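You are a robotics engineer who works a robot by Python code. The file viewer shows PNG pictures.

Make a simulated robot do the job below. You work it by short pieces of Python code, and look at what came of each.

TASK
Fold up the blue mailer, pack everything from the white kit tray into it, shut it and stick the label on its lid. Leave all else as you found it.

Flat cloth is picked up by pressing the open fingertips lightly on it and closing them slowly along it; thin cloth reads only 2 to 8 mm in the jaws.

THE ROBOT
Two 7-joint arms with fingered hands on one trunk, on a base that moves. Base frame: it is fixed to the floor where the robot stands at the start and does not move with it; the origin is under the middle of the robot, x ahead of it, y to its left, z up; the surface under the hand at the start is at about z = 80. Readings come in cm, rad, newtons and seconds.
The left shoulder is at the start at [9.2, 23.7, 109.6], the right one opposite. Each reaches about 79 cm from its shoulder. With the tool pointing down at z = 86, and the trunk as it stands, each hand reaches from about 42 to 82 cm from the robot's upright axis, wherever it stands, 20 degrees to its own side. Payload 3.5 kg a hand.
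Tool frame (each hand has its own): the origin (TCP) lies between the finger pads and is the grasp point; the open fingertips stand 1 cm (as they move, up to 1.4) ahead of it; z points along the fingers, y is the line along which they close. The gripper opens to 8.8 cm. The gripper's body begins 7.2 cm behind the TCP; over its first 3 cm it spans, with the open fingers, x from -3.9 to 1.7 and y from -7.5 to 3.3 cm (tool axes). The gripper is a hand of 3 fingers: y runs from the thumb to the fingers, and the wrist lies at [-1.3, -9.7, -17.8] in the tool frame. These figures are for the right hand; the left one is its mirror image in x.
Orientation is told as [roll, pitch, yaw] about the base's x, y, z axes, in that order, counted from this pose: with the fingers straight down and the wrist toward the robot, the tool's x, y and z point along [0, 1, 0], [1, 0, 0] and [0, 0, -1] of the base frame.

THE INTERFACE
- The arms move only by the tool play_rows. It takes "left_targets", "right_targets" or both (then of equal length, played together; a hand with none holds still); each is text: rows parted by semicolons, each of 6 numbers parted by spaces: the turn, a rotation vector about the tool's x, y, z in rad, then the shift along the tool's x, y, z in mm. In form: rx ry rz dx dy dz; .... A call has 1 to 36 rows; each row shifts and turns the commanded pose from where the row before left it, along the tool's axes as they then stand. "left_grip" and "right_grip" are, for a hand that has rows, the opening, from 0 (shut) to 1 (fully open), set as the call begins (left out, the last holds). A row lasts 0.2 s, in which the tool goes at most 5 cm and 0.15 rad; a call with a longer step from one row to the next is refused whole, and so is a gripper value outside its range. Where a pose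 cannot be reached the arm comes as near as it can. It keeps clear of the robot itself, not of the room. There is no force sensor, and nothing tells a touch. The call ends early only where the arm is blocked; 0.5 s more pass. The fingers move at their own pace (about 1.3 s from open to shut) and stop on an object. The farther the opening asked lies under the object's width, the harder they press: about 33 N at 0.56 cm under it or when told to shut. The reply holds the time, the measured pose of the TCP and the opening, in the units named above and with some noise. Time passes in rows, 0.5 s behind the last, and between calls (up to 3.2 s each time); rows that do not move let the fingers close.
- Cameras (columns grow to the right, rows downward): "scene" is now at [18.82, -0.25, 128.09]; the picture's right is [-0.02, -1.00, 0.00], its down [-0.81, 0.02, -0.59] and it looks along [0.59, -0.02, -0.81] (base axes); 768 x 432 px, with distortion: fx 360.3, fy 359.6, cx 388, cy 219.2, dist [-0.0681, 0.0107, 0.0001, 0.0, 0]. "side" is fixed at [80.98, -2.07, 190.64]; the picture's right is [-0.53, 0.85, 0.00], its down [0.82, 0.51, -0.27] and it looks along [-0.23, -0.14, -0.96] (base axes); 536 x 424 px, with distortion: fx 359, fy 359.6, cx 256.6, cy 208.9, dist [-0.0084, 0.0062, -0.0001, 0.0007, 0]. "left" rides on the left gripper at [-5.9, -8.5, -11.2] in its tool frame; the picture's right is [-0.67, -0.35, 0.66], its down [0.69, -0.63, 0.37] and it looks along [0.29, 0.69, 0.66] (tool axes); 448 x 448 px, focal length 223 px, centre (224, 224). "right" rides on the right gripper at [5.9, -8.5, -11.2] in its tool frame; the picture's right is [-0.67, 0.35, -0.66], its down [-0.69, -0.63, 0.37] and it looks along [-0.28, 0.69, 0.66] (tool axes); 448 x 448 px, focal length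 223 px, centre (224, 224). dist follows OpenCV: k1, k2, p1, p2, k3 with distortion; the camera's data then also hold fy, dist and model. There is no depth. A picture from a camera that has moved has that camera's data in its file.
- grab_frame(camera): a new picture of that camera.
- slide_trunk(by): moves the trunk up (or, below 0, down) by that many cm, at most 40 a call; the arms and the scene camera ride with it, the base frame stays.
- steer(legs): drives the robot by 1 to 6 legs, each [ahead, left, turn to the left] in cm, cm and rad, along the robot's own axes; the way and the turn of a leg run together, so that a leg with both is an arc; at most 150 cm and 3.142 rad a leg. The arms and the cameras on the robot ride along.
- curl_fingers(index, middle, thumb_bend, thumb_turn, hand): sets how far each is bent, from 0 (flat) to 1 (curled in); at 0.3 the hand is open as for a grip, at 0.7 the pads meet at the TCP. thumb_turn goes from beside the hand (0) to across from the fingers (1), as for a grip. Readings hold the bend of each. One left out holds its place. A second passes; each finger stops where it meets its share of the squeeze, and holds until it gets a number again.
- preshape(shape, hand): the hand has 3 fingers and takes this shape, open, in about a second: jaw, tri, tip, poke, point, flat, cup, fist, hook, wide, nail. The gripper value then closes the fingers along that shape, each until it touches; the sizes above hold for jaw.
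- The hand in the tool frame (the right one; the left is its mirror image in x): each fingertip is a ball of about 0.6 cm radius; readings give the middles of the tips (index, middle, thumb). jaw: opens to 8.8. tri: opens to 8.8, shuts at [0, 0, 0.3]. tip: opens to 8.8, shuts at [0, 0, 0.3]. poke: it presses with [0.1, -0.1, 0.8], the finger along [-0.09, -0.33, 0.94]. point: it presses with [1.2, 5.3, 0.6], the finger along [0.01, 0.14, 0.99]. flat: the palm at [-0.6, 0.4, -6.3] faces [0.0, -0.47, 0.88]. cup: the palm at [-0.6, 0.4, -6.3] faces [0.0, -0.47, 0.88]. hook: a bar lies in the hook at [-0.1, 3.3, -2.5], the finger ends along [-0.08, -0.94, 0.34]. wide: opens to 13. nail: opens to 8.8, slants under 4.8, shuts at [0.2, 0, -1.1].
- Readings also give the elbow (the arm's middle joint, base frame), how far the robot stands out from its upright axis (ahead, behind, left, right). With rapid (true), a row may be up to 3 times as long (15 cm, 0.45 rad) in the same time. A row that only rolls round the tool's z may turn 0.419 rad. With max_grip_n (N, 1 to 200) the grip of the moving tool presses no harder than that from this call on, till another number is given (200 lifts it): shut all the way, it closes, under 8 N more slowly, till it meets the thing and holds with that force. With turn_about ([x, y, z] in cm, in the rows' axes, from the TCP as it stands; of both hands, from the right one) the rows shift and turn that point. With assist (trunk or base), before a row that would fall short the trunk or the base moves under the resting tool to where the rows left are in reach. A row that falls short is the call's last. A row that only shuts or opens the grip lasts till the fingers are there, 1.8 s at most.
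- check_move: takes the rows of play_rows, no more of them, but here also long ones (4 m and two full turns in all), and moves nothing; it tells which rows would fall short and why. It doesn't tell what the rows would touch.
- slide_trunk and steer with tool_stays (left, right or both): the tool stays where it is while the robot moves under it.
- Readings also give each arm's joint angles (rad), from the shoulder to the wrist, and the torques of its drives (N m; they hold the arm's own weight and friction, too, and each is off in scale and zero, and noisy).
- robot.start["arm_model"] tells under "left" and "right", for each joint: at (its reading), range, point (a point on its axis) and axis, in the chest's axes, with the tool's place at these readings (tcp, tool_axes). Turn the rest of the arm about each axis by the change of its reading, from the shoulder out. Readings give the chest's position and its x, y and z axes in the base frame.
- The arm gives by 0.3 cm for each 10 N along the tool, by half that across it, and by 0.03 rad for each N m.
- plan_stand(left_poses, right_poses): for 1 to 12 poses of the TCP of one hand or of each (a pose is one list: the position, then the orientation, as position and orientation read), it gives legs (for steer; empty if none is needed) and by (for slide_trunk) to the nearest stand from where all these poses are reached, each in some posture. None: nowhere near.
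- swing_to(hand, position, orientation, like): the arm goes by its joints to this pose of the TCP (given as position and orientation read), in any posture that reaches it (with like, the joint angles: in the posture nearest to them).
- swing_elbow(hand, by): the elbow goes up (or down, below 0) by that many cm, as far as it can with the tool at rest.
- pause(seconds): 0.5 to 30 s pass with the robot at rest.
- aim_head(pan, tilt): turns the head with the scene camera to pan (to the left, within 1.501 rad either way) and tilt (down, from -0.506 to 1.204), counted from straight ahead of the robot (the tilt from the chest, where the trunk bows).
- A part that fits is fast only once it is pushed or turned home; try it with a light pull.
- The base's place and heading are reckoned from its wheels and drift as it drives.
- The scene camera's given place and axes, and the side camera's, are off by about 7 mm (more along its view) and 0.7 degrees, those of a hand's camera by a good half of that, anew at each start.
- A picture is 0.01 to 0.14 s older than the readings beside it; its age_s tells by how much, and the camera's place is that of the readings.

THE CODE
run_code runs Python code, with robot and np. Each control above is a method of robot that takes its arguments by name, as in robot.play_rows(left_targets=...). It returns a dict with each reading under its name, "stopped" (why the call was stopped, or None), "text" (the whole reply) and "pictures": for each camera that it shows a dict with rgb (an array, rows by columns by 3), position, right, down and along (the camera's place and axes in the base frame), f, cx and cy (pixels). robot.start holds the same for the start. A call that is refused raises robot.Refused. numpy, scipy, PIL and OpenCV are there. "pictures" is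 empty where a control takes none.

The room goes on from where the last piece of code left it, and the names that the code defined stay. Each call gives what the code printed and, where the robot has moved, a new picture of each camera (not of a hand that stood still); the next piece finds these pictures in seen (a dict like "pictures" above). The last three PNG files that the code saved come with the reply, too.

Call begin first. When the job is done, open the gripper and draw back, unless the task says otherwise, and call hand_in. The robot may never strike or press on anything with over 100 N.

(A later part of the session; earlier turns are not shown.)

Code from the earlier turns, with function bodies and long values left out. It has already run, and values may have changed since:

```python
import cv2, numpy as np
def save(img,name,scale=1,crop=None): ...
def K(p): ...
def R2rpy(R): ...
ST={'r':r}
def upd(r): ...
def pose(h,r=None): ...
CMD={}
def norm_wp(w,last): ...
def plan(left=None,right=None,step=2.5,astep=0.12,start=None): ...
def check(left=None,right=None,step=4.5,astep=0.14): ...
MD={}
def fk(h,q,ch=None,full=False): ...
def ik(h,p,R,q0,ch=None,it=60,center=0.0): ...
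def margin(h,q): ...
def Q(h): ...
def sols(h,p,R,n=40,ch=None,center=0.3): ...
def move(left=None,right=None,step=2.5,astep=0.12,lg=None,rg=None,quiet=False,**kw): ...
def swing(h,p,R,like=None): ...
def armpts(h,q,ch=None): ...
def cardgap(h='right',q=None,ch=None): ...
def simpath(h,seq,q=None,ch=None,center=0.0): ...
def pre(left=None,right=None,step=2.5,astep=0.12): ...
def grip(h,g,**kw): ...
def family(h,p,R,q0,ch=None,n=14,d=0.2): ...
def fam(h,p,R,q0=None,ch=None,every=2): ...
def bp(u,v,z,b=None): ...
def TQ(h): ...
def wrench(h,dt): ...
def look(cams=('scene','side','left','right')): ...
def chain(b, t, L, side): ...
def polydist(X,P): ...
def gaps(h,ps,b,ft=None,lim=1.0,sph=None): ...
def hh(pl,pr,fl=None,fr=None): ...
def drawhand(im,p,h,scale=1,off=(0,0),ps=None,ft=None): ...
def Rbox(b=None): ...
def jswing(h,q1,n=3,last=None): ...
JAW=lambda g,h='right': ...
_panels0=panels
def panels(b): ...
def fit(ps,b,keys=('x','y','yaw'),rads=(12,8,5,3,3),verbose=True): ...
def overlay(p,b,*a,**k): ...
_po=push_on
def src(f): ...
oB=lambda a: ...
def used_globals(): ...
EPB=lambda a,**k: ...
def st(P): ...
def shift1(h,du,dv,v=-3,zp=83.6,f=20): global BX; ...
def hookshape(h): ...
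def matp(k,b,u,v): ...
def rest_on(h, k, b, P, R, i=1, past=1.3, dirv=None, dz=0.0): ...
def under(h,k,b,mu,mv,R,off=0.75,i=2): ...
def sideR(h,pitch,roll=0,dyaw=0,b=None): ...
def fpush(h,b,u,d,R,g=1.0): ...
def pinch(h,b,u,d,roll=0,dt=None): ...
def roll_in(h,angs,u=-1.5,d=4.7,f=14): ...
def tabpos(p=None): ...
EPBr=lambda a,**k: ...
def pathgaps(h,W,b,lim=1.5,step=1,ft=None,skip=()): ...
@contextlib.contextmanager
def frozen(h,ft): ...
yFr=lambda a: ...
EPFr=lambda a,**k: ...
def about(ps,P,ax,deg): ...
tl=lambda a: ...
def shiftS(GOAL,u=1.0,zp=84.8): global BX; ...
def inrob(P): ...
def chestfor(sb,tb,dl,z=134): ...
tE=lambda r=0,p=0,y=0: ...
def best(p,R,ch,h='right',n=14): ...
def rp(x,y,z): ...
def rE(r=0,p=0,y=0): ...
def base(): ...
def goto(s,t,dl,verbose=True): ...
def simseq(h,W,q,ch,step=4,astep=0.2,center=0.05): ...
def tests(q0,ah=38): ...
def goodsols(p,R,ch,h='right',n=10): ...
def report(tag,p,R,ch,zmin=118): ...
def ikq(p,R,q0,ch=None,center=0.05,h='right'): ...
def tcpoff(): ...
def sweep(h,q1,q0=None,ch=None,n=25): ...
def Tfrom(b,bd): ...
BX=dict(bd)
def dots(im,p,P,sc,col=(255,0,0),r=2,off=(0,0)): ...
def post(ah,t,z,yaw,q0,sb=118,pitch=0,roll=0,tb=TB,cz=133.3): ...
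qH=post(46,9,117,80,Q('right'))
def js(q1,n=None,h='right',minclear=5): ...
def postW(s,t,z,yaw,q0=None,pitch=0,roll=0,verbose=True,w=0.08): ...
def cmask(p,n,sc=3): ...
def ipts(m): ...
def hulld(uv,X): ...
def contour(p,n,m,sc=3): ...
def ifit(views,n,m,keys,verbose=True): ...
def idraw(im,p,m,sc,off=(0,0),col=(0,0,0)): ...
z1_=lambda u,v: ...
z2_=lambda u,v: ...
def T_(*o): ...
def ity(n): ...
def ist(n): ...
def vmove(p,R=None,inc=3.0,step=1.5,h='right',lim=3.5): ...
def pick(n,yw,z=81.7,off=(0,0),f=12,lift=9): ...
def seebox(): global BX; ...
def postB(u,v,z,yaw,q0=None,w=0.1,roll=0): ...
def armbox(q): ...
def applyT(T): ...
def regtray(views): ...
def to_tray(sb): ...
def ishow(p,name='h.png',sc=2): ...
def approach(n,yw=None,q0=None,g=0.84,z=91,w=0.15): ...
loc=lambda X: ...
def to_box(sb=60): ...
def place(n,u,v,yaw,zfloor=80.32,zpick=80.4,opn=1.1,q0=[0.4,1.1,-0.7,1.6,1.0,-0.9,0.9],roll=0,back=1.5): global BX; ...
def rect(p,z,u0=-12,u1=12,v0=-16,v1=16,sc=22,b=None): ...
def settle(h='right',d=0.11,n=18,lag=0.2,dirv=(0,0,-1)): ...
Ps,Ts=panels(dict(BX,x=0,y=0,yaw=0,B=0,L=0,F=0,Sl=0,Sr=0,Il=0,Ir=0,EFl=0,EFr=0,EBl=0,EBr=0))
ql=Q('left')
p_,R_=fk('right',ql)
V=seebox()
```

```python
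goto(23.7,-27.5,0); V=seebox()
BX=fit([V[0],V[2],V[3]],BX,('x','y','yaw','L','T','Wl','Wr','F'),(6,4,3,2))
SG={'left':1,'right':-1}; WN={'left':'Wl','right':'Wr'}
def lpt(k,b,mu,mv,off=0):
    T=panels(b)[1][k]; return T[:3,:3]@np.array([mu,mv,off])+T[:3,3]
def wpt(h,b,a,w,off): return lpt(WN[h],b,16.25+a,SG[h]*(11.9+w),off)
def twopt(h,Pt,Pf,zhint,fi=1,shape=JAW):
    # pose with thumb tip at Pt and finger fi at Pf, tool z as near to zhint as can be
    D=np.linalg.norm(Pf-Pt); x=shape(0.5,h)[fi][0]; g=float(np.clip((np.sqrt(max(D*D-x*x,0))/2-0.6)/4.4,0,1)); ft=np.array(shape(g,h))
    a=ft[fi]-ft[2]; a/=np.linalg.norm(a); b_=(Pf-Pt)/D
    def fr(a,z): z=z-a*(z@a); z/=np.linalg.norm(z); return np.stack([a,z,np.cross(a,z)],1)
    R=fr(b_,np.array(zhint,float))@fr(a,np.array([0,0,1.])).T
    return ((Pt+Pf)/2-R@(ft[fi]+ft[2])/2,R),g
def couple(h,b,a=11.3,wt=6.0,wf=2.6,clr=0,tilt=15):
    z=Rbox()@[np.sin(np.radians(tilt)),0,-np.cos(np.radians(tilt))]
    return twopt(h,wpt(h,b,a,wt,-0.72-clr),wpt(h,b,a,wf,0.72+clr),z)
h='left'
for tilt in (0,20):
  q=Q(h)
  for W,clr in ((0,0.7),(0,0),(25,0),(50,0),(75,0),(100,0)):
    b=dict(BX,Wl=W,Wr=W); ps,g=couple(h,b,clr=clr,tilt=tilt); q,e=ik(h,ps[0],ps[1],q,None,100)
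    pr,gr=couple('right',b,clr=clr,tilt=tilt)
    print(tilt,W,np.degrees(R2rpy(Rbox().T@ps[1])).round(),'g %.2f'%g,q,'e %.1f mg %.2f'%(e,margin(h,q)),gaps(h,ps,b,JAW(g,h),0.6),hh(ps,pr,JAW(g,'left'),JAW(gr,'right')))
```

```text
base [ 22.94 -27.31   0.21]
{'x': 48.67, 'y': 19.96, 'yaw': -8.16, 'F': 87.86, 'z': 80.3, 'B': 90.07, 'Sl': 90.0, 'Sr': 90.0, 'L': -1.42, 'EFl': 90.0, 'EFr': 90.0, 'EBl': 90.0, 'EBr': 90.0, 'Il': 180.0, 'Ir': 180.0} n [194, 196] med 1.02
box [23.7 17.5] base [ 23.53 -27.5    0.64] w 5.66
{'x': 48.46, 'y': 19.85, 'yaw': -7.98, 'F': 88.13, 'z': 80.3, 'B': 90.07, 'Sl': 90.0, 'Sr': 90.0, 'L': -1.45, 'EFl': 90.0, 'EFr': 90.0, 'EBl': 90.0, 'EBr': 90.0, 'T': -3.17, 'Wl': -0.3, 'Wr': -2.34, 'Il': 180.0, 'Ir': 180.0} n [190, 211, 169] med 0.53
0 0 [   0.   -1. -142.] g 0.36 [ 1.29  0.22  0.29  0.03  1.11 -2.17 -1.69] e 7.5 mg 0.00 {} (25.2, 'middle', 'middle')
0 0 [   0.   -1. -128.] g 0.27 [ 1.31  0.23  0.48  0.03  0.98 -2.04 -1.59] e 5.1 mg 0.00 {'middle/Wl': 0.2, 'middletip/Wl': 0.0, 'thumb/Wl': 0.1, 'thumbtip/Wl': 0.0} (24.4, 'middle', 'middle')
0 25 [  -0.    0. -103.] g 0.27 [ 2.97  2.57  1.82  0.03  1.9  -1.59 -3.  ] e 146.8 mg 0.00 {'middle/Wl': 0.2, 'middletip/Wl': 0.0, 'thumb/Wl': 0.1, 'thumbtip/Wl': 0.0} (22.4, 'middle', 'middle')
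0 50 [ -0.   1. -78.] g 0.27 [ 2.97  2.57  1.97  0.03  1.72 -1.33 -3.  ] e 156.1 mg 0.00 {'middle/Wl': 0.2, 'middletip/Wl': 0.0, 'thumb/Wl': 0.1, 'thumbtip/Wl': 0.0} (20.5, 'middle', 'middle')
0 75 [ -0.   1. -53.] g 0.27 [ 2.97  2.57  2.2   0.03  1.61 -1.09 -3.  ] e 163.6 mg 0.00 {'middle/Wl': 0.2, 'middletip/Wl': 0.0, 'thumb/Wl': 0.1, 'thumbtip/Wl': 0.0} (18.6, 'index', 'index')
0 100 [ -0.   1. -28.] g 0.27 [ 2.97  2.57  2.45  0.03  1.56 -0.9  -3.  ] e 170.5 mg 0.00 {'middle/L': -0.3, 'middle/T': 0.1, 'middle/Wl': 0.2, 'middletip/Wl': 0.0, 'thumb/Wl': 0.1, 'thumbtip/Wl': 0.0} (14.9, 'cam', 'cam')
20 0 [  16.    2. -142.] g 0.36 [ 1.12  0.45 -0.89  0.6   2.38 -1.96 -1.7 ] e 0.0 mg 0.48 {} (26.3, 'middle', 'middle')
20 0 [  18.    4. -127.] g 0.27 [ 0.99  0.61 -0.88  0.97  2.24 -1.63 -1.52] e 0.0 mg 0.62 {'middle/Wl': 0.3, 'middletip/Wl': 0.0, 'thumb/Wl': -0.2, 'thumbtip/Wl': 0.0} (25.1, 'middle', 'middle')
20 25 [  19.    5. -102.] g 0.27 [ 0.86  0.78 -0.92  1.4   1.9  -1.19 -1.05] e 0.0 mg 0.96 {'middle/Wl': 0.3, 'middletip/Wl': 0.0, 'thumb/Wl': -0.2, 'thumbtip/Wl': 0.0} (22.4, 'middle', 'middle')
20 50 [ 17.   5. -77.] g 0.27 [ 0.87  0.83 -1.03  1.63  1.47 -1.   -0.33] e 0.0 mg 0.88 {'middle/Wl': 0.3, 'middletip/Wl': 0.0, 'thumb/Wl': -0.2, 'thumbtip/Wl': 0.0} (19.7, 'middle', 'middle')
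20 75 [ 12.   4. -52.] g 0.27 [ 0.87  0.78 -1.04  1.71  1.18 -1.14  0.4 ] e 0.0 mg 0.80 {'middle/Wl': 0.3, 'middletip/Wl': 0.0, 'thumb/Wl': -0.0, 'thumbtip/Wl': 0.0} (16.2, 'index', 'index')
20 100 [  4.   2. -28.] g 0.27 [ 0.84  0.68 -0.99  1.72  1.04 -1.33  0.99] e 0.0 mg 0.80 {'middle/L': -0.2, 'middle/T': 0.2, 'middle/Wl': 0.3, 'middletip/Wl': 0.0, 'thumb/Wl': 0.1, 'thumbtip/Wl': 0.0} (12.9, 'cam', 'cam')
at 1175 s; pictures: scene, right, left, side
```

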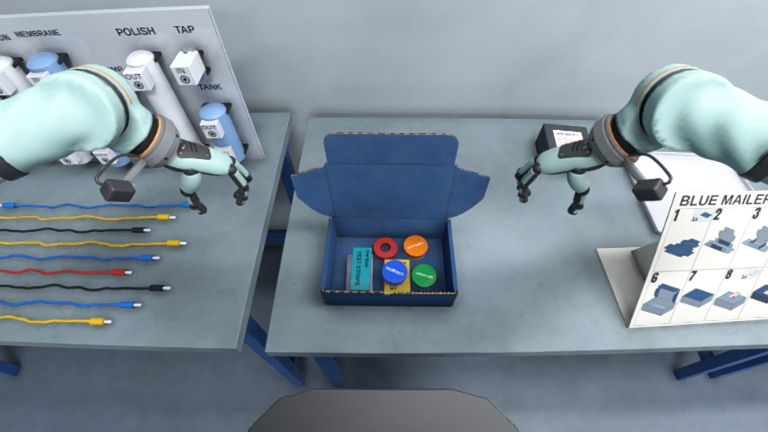

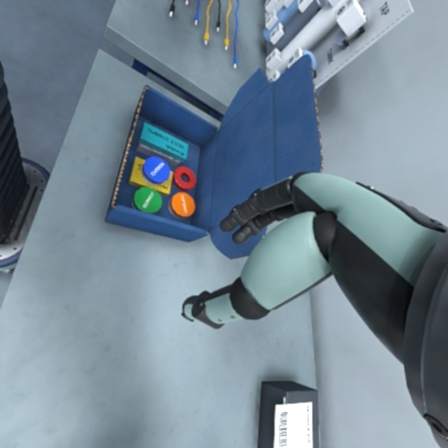

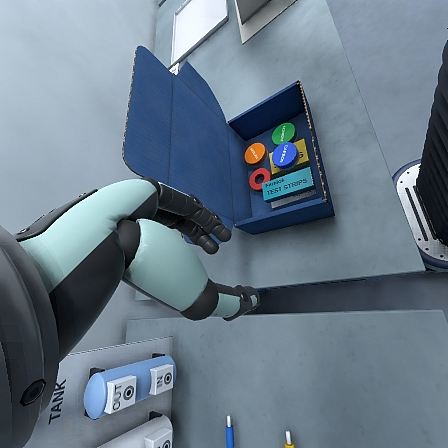

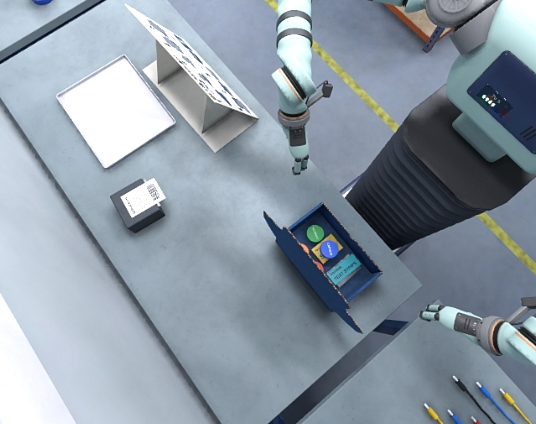

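```python
def CP(h,b,**k): return couple(h,b,**dict(dict(a=11.2,wt=6.0,wf=2.9,tilt=20),**k))
HS=('left','right'); W0={}
for h in HS:
    ps,g=CP(h,BX); W0[h]=ps; print(h,g,gaps(h,ps,BX,JAW(0.5,h),1.0))
WP={h:[(W0[h][0]+Rbox()@[-3,SG[h]*3,8.5],W0[h][1]),(W0[h][0]+[0,0,4.8],W0[h][1])] for h in HS}
for h in HS: print(pathgaps(h,WP[h],BX,2.0,ft=JAW(0.5,h)))
pre(**WP)
move(**WP,lg=0.5,rg=0.5,step=2.5,astep=0.12,max_grip_n=200)
V=look(); BX=fit([V[0],V[2],V[3]],BX,('x','y','yaw','L','Wl','Wr'),(5,3,2))
save(np.hstack([drawhand(overlay(V[2],BX),V[2],'left',2),drawhand(overlay(V[3],BX),V[3],'right',2)]),'o.png')
```

```text
left 0.23740673055980233 {'middletip/Wl': 0.8, 'thumb/Wl': 0.6, 'thumbtip/Wl': 0.8}
right 0.23740673055980313 {'middletip/Wr': 0.8, 'thumb/Wr': 0.6, 'thumbtip/Wr': 0.8}
{'middle/L': 1.9, 'middletip/L': 1.9, 'indextip/Wl': 2.0, 'middle/Wl': 1.5, 'middletip/Wl': 1.2}
{'middle/L': 1.9, 'middletip/L': 1.9, 'indextip/Wr': 2.0, 'middle/Wr': 1.5, 'middletip/Wr': 1.2}
pre left maxerr 0.00 min margin 0.47 card 63.0 qend [ 1.03  0.65 -0.82  1.05  2.3  -1.78 -1.41]
pre right maxerr 0.00 min margin 0.45 card 18.2 qend [ 1.01  0.68 -0.81  1.07  2.33 -1.8  -1.41]
left at [ 58.68  35.13 104.29] err [-0.33 -0.09  0.05] rot err [ 0.2 -0.2  0. ] w 4.39 elb [36.79, 57.75, 123.41] mg 0.57
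right at [ 54.15   2.08 104.63] err [-0.4  -0.05  0.39] rot err [ 0.2 -0.5  0.3] w 4.35 elb [27.19, -14.27, 123.58] mg 0.54
{'x': 48.29, 'y': 19.78, 'yaw': -7.53, 'F': 88.13, 'z': 80.3, 'B': 90.07, 'Sl': 90.0, 'Sr': 90.0, 'L': -1.89, 'EFl': 90.0, 'EFr': 90.0, 'EBl': 90.0, 'EBr': 90.0, 'T': -3.17, 'Wl': -3.0, 'Wr': -0.07, 'Il': 180.0, 'Ir': 180.0} n [181, 102, 99] med 0.67
at 1179 s; pictures: scene, right, left, side, o.png
```

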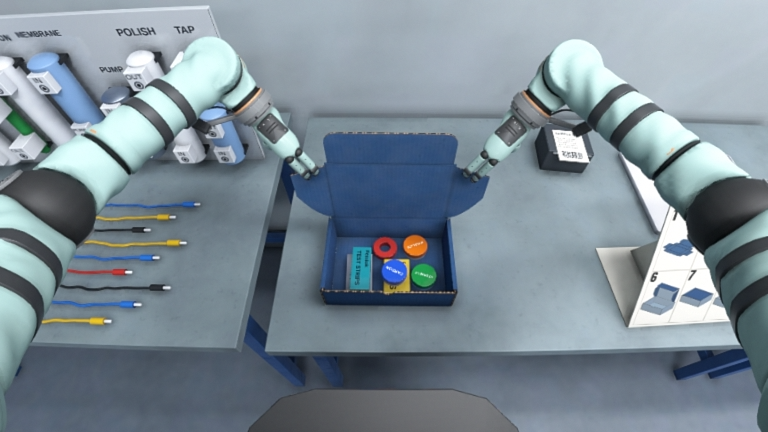

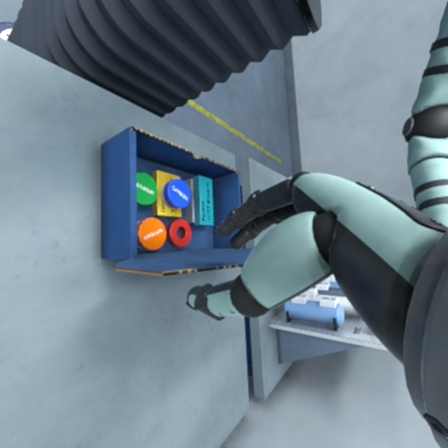

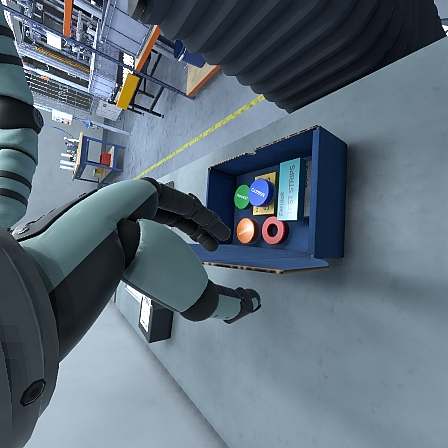

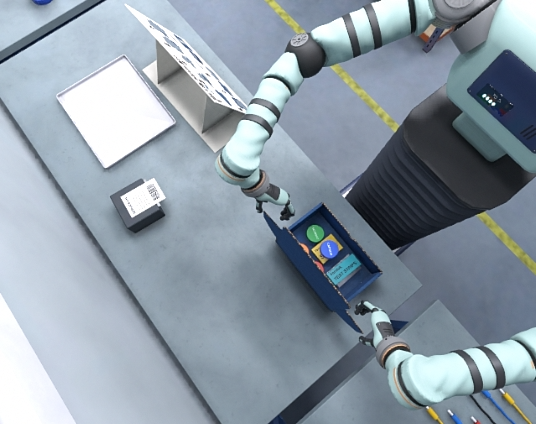

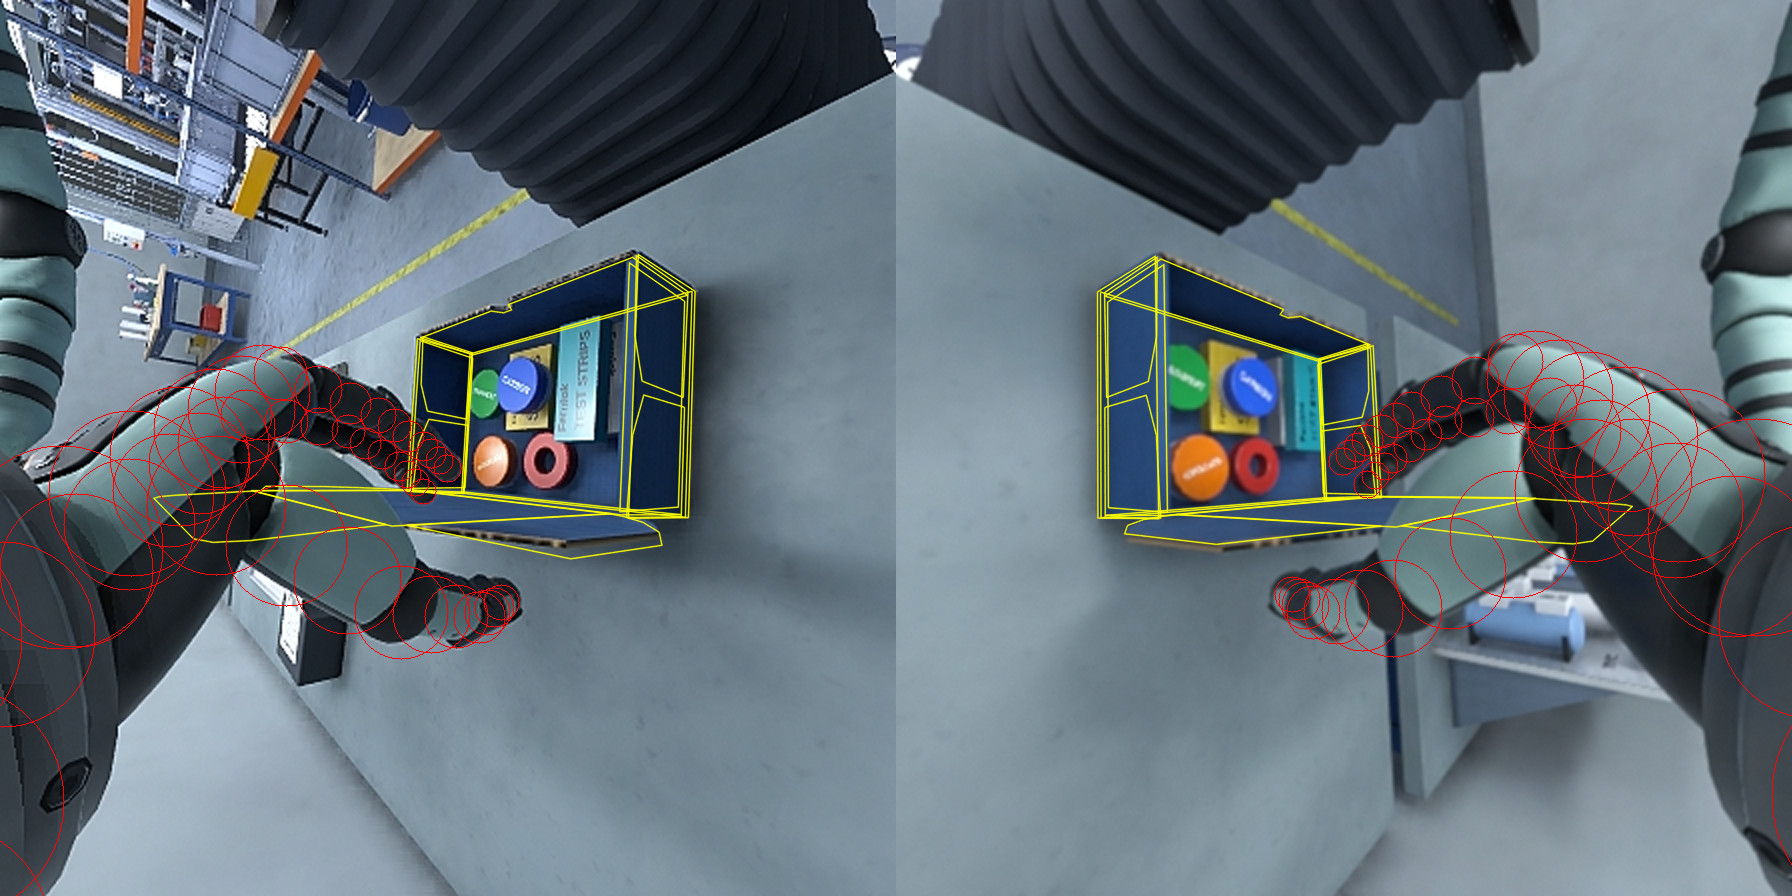

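```python
BX.update(Wl=-0.5,Wr=-0.5,L=-1.6,T=-2)
ER={h:CMD[h][0]-pose(h)[0] for h in HS}
def CPe(h,b,**k):
    ps,g=CP(h,b,**k); return (ps[0]+ER[h],ps[1])
move(**{h:[CPe(h,BX)] for h in HS},step=1.2)
for h in HS: print(gaps(h,pose(h),BX,None,1.0))
move(**{h:[CMD[h]]*3 for h in HS},lg=0.25,rg=0.25,quiet=True); upd(robot.pause(seconds=0.5))
for h in HS: print(ST['r'][h+'_fingertips'],gaps(h,pose(h),BX,None,1.0))
V=look(); save(np.hstack([overlay(V[2],BX),overlay(V[3],BX)]),'o.png')
```

```text
left at [58.94 35.25 99.49] err [-0.16 -0.07  0.1 ] rot err [ 0.2 -0.1 -0.3] w 4.39 elb [36.22, 56.44, 121.13] mg 0.64
right at [54.35  2.34 99.24] err [-0.44  0.15  0.19] rot err [ 0.3 -0.4  0. ] w 4.35 elb [27.0, -12.38, 120.81] mg 0.64
{'middle/Wl': 0.9, 'middletip/Wl': 0.6, 'thumb/Wl': 0.9, 'thumbtip/Wl': 1.0}
{'middletip/Wr': 0.9, 'thumb/Wr': 0.6, 'thumbtip/Wr': 0.6}
[[-0.49, 1.28, 0.23], [0.87, 1.42, 0.26], [-0.02, -1.38, 0.21]] {'index/Wl': 1.0, 'indextip/Wl': 0.7, 'middle/Wl': 0.1, 'middletip/Wl': -0.2, 'thumb/Wl': -0.1, 'thumbtip/Wl': -0.1}
[[0.49, 1.66, 0.43], [-1.0, 1.67, 0.37], [-0.04, -1.86, 0.15]] {'middle/Wr': 0.4, 'middletip/Wr': 0.1, 'thumb/Wr': -0.1, 'thumbtip/Wr': 0.0}
at 1184 s; pictures: scene, right, left, side, o.png
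```

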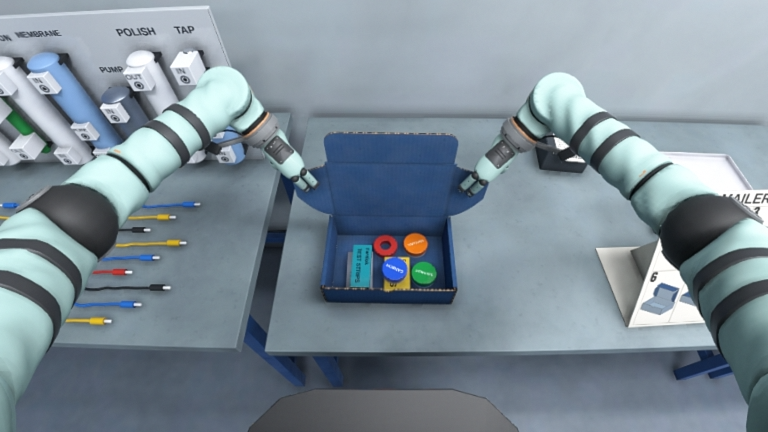

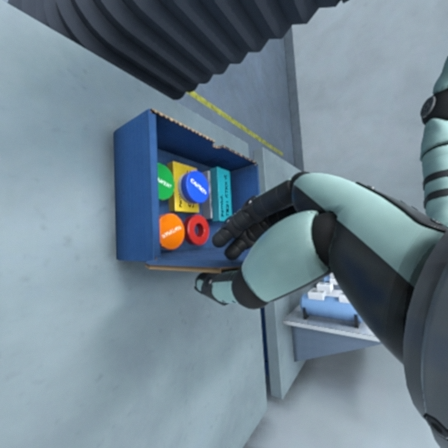

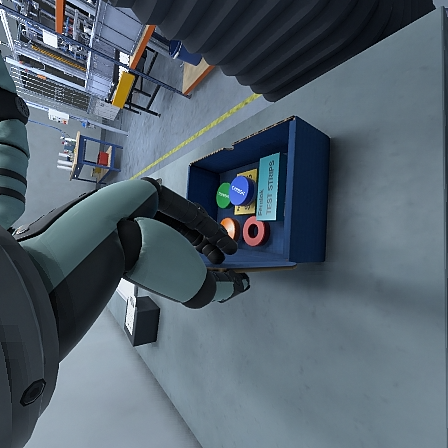

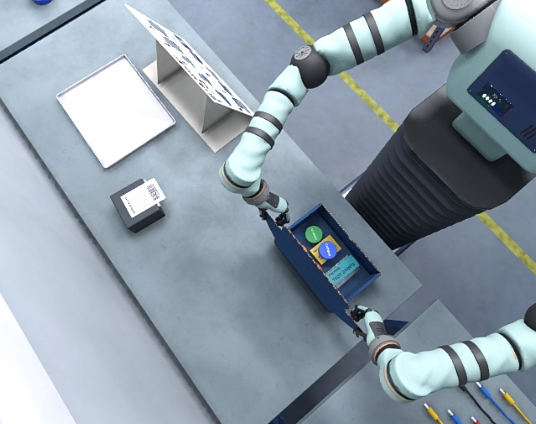

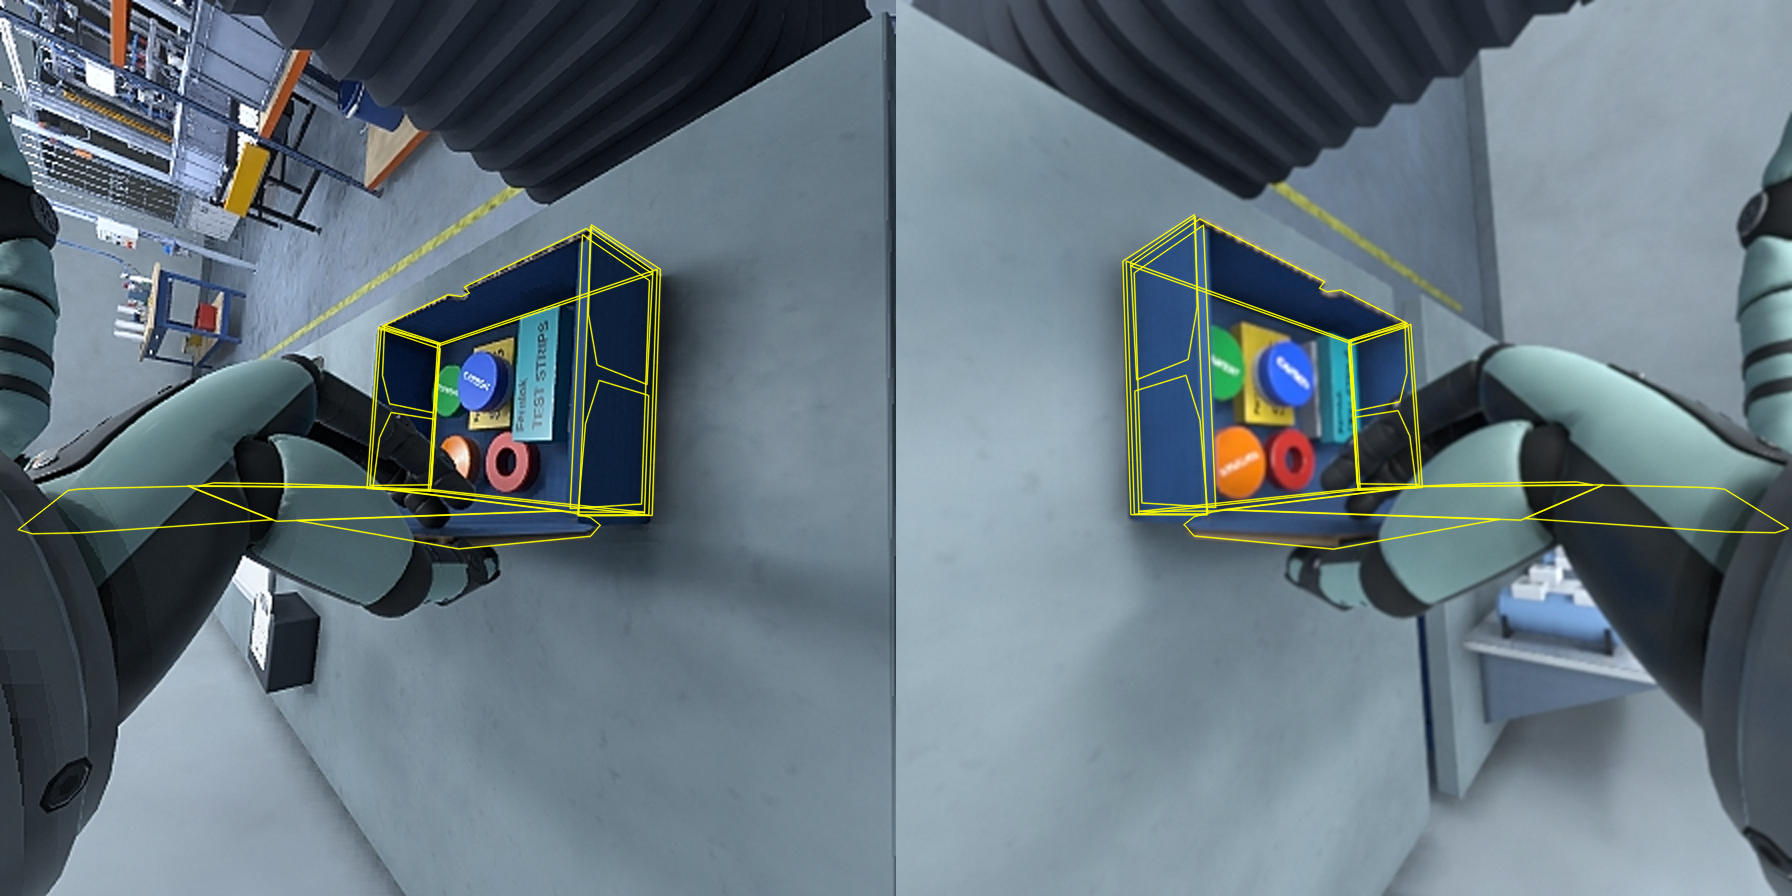

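```python
def refit(keys=('x','y','yaw','L','Wl','Wr'),rads=(8,5,3,2),cams=(0,1,2,3),showit=True):
    global BX,V
    V=look(); BX=fit([V[i] for i in cams],BX,keys,rads)
    if showit:
        a=overlay(V[0],BX)[160:720,440:1120]; b_=np.hstack([overlay(V[2],BX),overlay(V[3],BX)])
        a=cv2.resize(a,None,fx=b_.shape[0]/a.shape[0],fy=b_.shape[0]/a.shape[0],interpolation=cv2.INTER_CUBIC); im=np.hstack([a,b_]); save(cv2.resize(im,None,fx=0.68,fy=0.68,interpolation=cv2.INTER_AREA),'o.png')
refit(cams=(0,2,3),showit=False)
TQ0={h:TQ(h) for h in HS}
L0=BX['L']
def wingto(Ws,L=None,**k):
    WP={h:[CPe(h,dict(BX,Wl=W,Wr=W,L=L0 if L is None else L),**k) for W in Ws] for h in HS}
    move(**WP,step=1.0,astep=0.08)
    for h in HS: print(h,'F',Rbox().T@wrench(h,TQ(h)-TQ0[h]),ST['r'][h+'_fingertips'])
wingto([8,16,24,35]); BX.update(Wl=33,Wr=30); refit(cams=(0,2,3))
```

```text
{'x': 48.8, 'y': 19.67, 'yaw': -8.02, 'F': 88.13, 'z': 80.3, 'B': 90.07, 'Sl': 90.0, 'Sr': 90.0, 'L': -0.77, 'EFl': 90.0, 'EFr': 90.0, 'EBl': 90.0, 'EBr': 90.0, 'T': -2.0, 'Wl': 5.39, 'Wr': 3.66, 'Il': 180.0, 'Ir': 180.0} n [182, 96, 89] med 0.56
left at [56.46 34.28 99.61] err [-0.28 -0.14  0.2 ] rot err [-0.4 -0.1 -0.2] w 1.67 elb [32.81, 63.25, 119.74] mg 1.02
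right at [51.95  3.81 99.31] err [-0.51  0.28  0.24] rot err [ 0.1 -0.4  0.4] w 2.1 elb [21.26, -17.92, 119.2] mg 0.98
left F [-1.37  2.54  0.3 ] [[-0.49, 1.28, 0.23], [0.93, 1.54, 0.35], [0.05, -1.68, 0.24]]
right F [-3.12 -3.59  3.21] [[0.49, 1.66, 0.43], [-0.96, 1.68, 0.35], [0.13, -1.69, 0.31]]
{'x': 49.06, 'y': 19.78, 'yaw': -9.46, 'F': 88.13, 'z': 80.3, 'B': 90.07, 'Sl': 90.0, 'Sr': 90.0, 'L': 1.38, 'EFl': 90.0, 'EFr': 90.0, 'EBl': 90.0, 'EBr': 90.0, 'T': -2.0, 'Wl': 37.39, 'Wr': 31.56, 'Il': 180.0, 'Ir': 180.0} n [189, 117, 103] med 0.64
at 1186 s; pictures: scene, right, left, side, o.png
```

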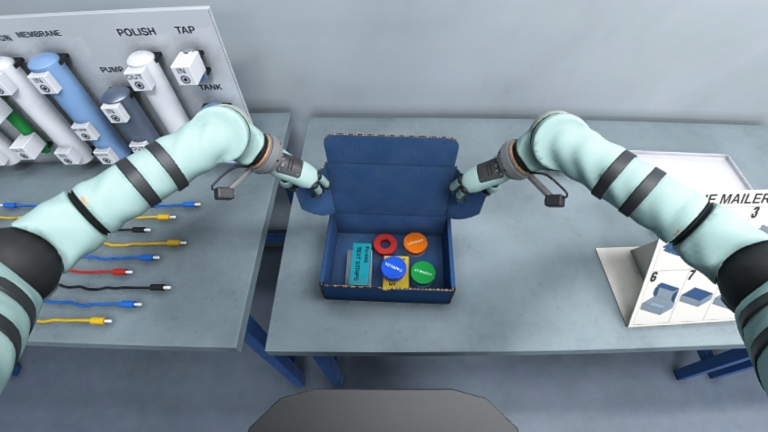

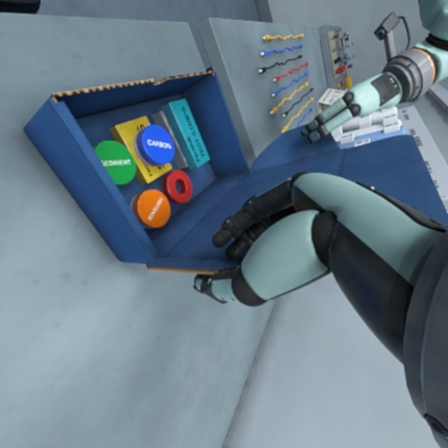

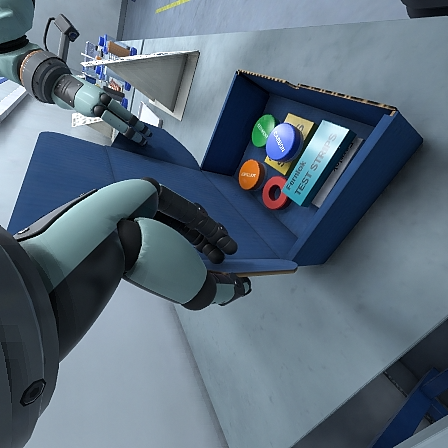

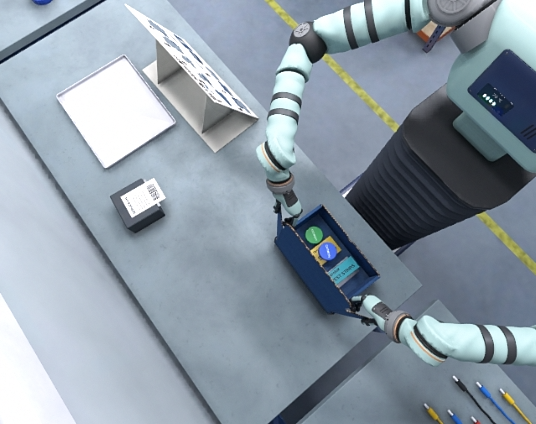

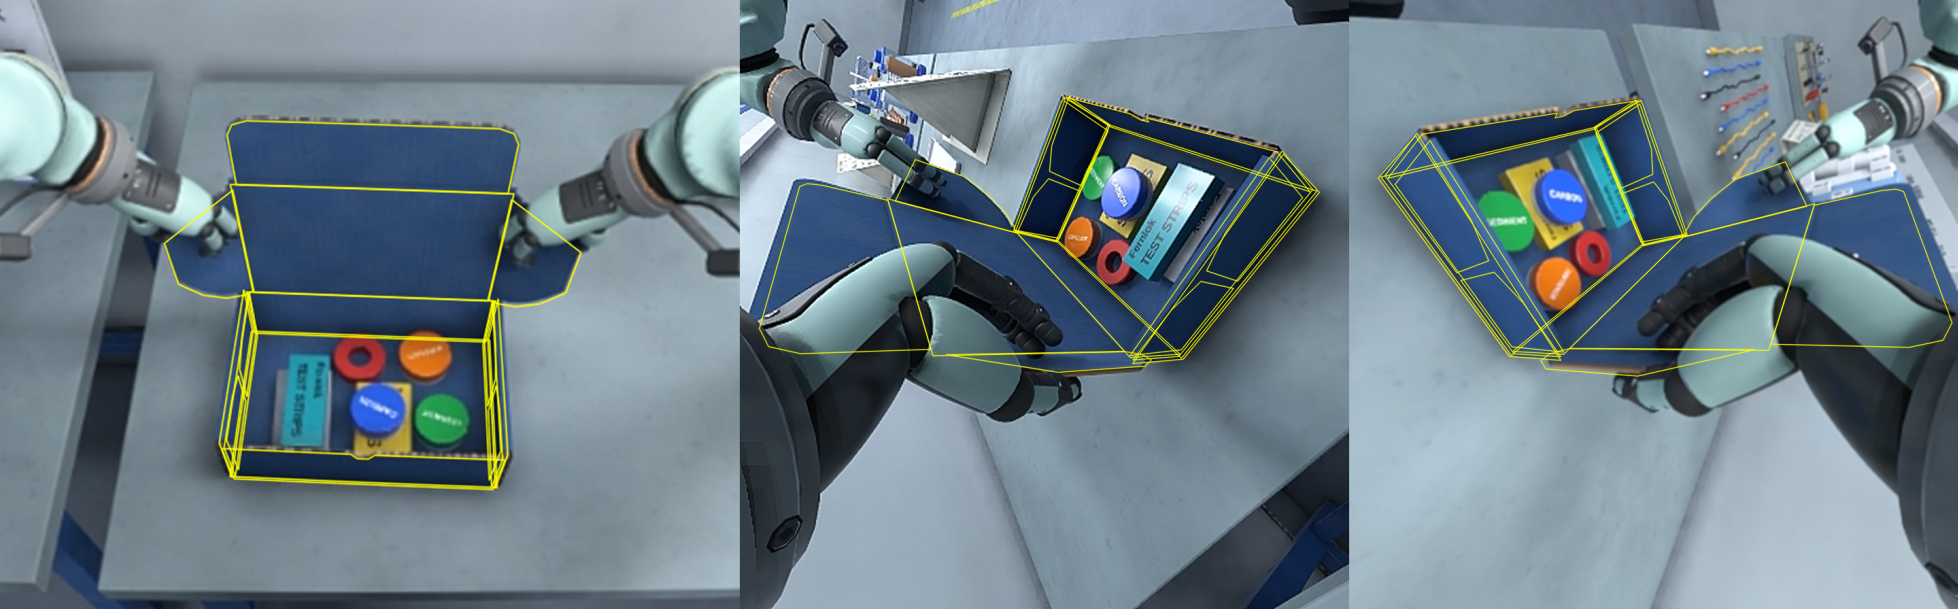

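```python
BR=dict(BX,yaw=-8.6,L=0.5)
def wingto(Ws,**k):
    WP={h:[CPe(h,dict(BR,Wl=W,Wr=W),**k) for W in Ws] for h in HS}
    move(**WP,step=1.0,astep=0.08)
    for h in HS: print(h,'F',Rbox().T@wrench(h,TQ(h)-TQ0[h]),ST['r'][h+'_fingertips'])
wingto([45,55,65,75]); BX.update(Wl=76,Wr=72); refit(cams=(0,2,3))
for h in HS: print(gaps(h,pose(h),BX,None,1.0))
```

```text
left at [54.62 31.97 99.52] err [-0.25  0.04  0.12] rot err [-0.3 -0.5 -0.3] w 1.66 elb [31.72, 62.34, 117.85] mg 0.81
right at [50.63  6.68 99.44] err [-0.5  -0.01  0.39] rot err [-0.1 -0.4  0.6] w 2.05 elb [20.59, -16.8, 117.02] mg 0.75
left F [-1.55  2.99  2.88] [[-0.49, 1.28, 0.23], [0.92, 1.42, 0.33], [0.05, -1.68, 0.24]]
right F [-1.19 -3.47  4.75] [[0.49, 1.66, 0.43], [-0.99, 1.66, 0.38], [0.01, -1.74, 0.43]]
{'x': 49.02, 'y': 20.12, 'yaw': -10.06, 'F': 88.13, 'z': 80.3, 'B': 90.07, 'Sl': 90.0, 'Sr': 90.0, 'L': 0.59, 'EFl': 90.0, 'EFr': 90.0, 'EBl': 90.0, 'EBr': 90.0, 'T': -2.0, 'Wl': 76.9, 'Wr': 72.46, 'Il': 180.0, 'Ir': 180.0} n [176, 60, 50] med 0.49
{'indextip/Wl': 0.8, 'middle/Wl': 0.2, 'middletip/Wl': -0.1, 'thumb/Wl': 0.1, 'thumbtip/Wl': 0.1}
{'indextip/Wr': 1.0, 'middle/Wr': 0.2, 'middletip/Wr': -0.1, 'thumb/Wr': 0.0, 'thumbtip/Wr': 0.2}
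at 1189 s; pictures: scene, right, left, side, o.png
```

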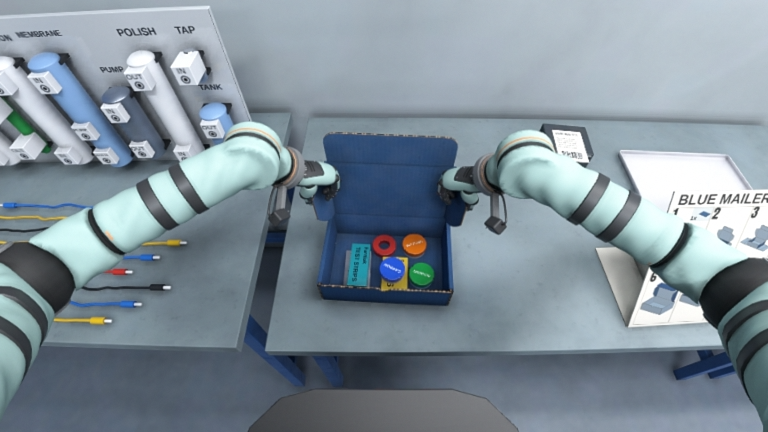

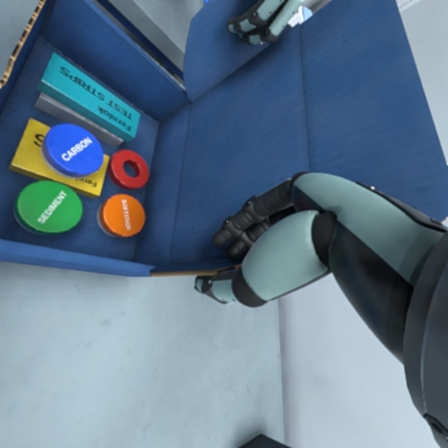

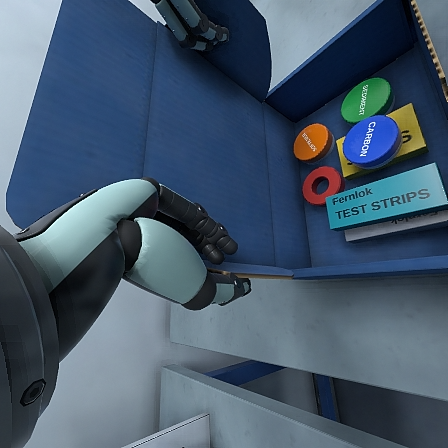

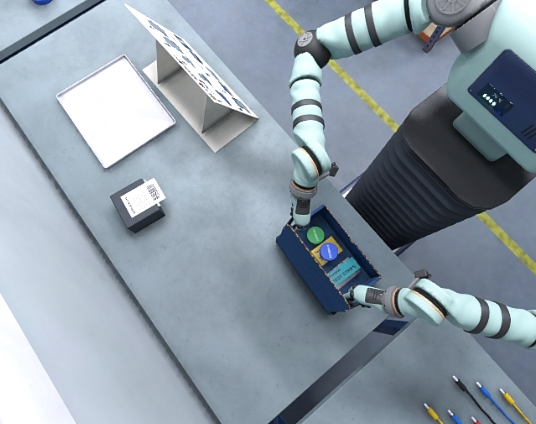

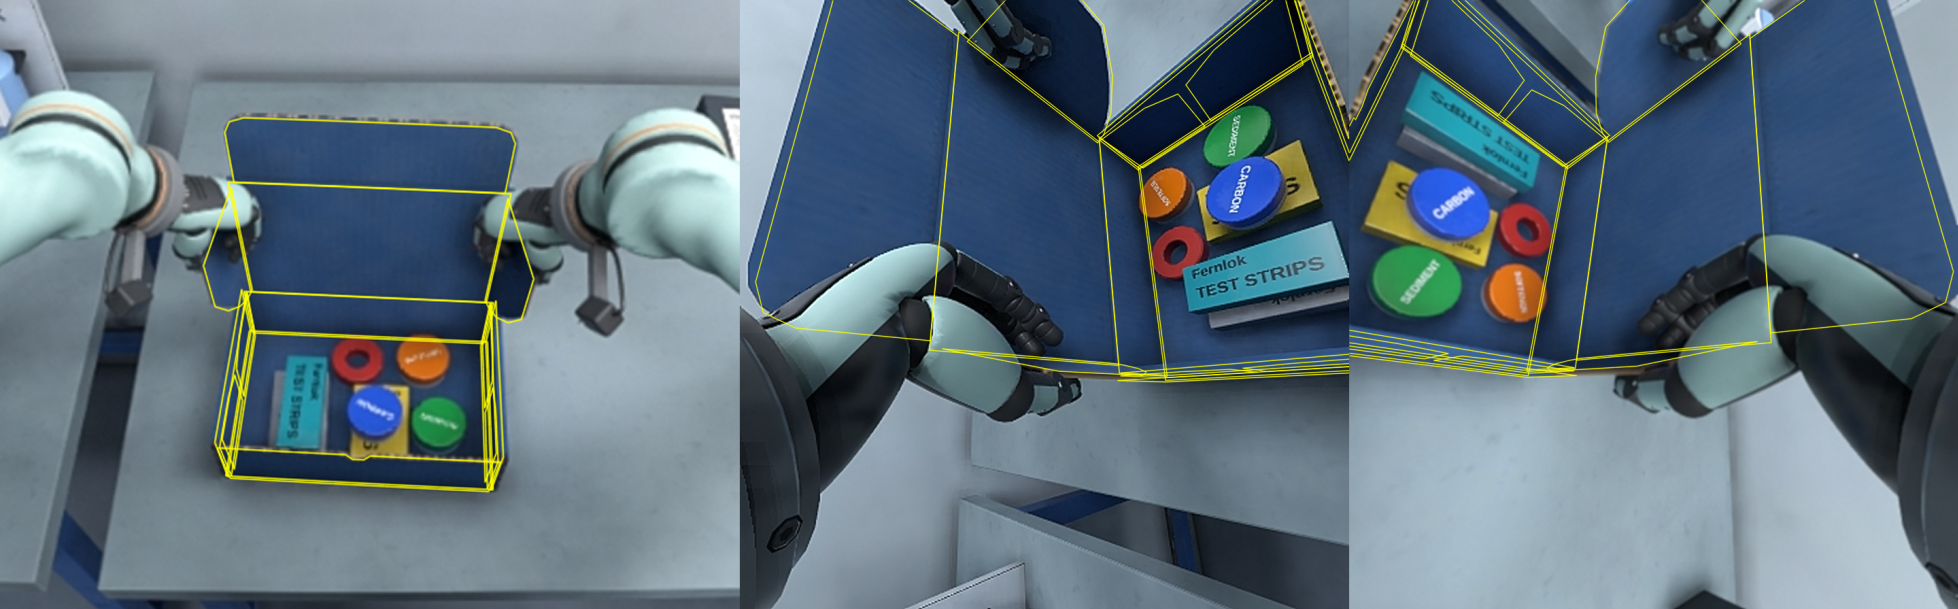

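```python
BR=dict(BX,yaw=-9.3,L=0.5)
def wingto2(Wls,Wrs,**k):
    WP={h:[CPe(h,dict(BR,Wl=a,Wr=c),**k) for a,c in zip(Wls,Wrs)] for h in HS}
    print(hh(WP['left'][-1],WP['right'][-1]),[gaps(h,WP[h][-1],dict(BR,Wl=Wls[-1],Wr=Wrs[-1]),None,0.5) for h in HS])
    move(**WP,step=1.0,astep=0.08)
    for h in HS: print(h,'F',Rbox().T@wrench(h,TQ(h)-TQ0[h]),ST['r'][h+'_fingertips'])
wingto2([83,90,97],[84,92,101]); BX.update(Wl=99,Wr=98); refit(cams=(0,1,2,3))
```

```text
(14.5, 'cam', 'cam') [{'middle/L': 0.1, 'middle/Wl': 0.0, 'middletip/Wl': -0.2, 'thumb/Wl': 0.3, 'thumbtip/Wl': 0.2}, {'middle/L': -0.3, 'middle/T': 0.4, 'middle/Wr': 0.4, 'middletip/Wr': 0.2, 'thumb/Wr': -0.1, 'thumbtip/Wr': -0.1}]
left at [54.51 30.42 99.68] err [-0.2   0.    0.23] rot err [-0.1 -0.3 -0.2] w 1.65 elb [31.38, 60.31, 116.2] mg 0.79
right at [50.98  9.06 99.48] err [-0.4  -0.03  0.36] rot err [-0.2 -0.6  0.2] w 2.23 elb [20.79, -13.58, 114.09] mg 0.74
left F [2.94 2.53 1.9 ] [[-0.49, 1.28, 0.23], [0.92, 1.42, 0.33], [0.17, -1.63, 0.17]]
right F [ 1.21 -3.51  2.45] [[0.49, 1.66, 0.43], [-0.94, 1.61, 0.34], [-0.2, -1.68, 0.14]]
{'x': 48.97, 'y': 20.73, 'yaw': -10.45, 'F': 88.13, 'z': 80.3, 'B': 90.07, 'Sl': 90.0, 'Sr': 90.0, 'L': -1.45, 'EFl': 90.0, 'EFr': 90.0, 'EBl': 90.0, 'EBr': 90.0, 'T': -2.0, 'Wl': 100.43, 'Wr': 96.32, 'Il': 180.0, 'Ir': 180.0} n [174, 202, 34, 48] med 0.5
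at 1191 s; pictures: scene, right, left, side, o.png
```

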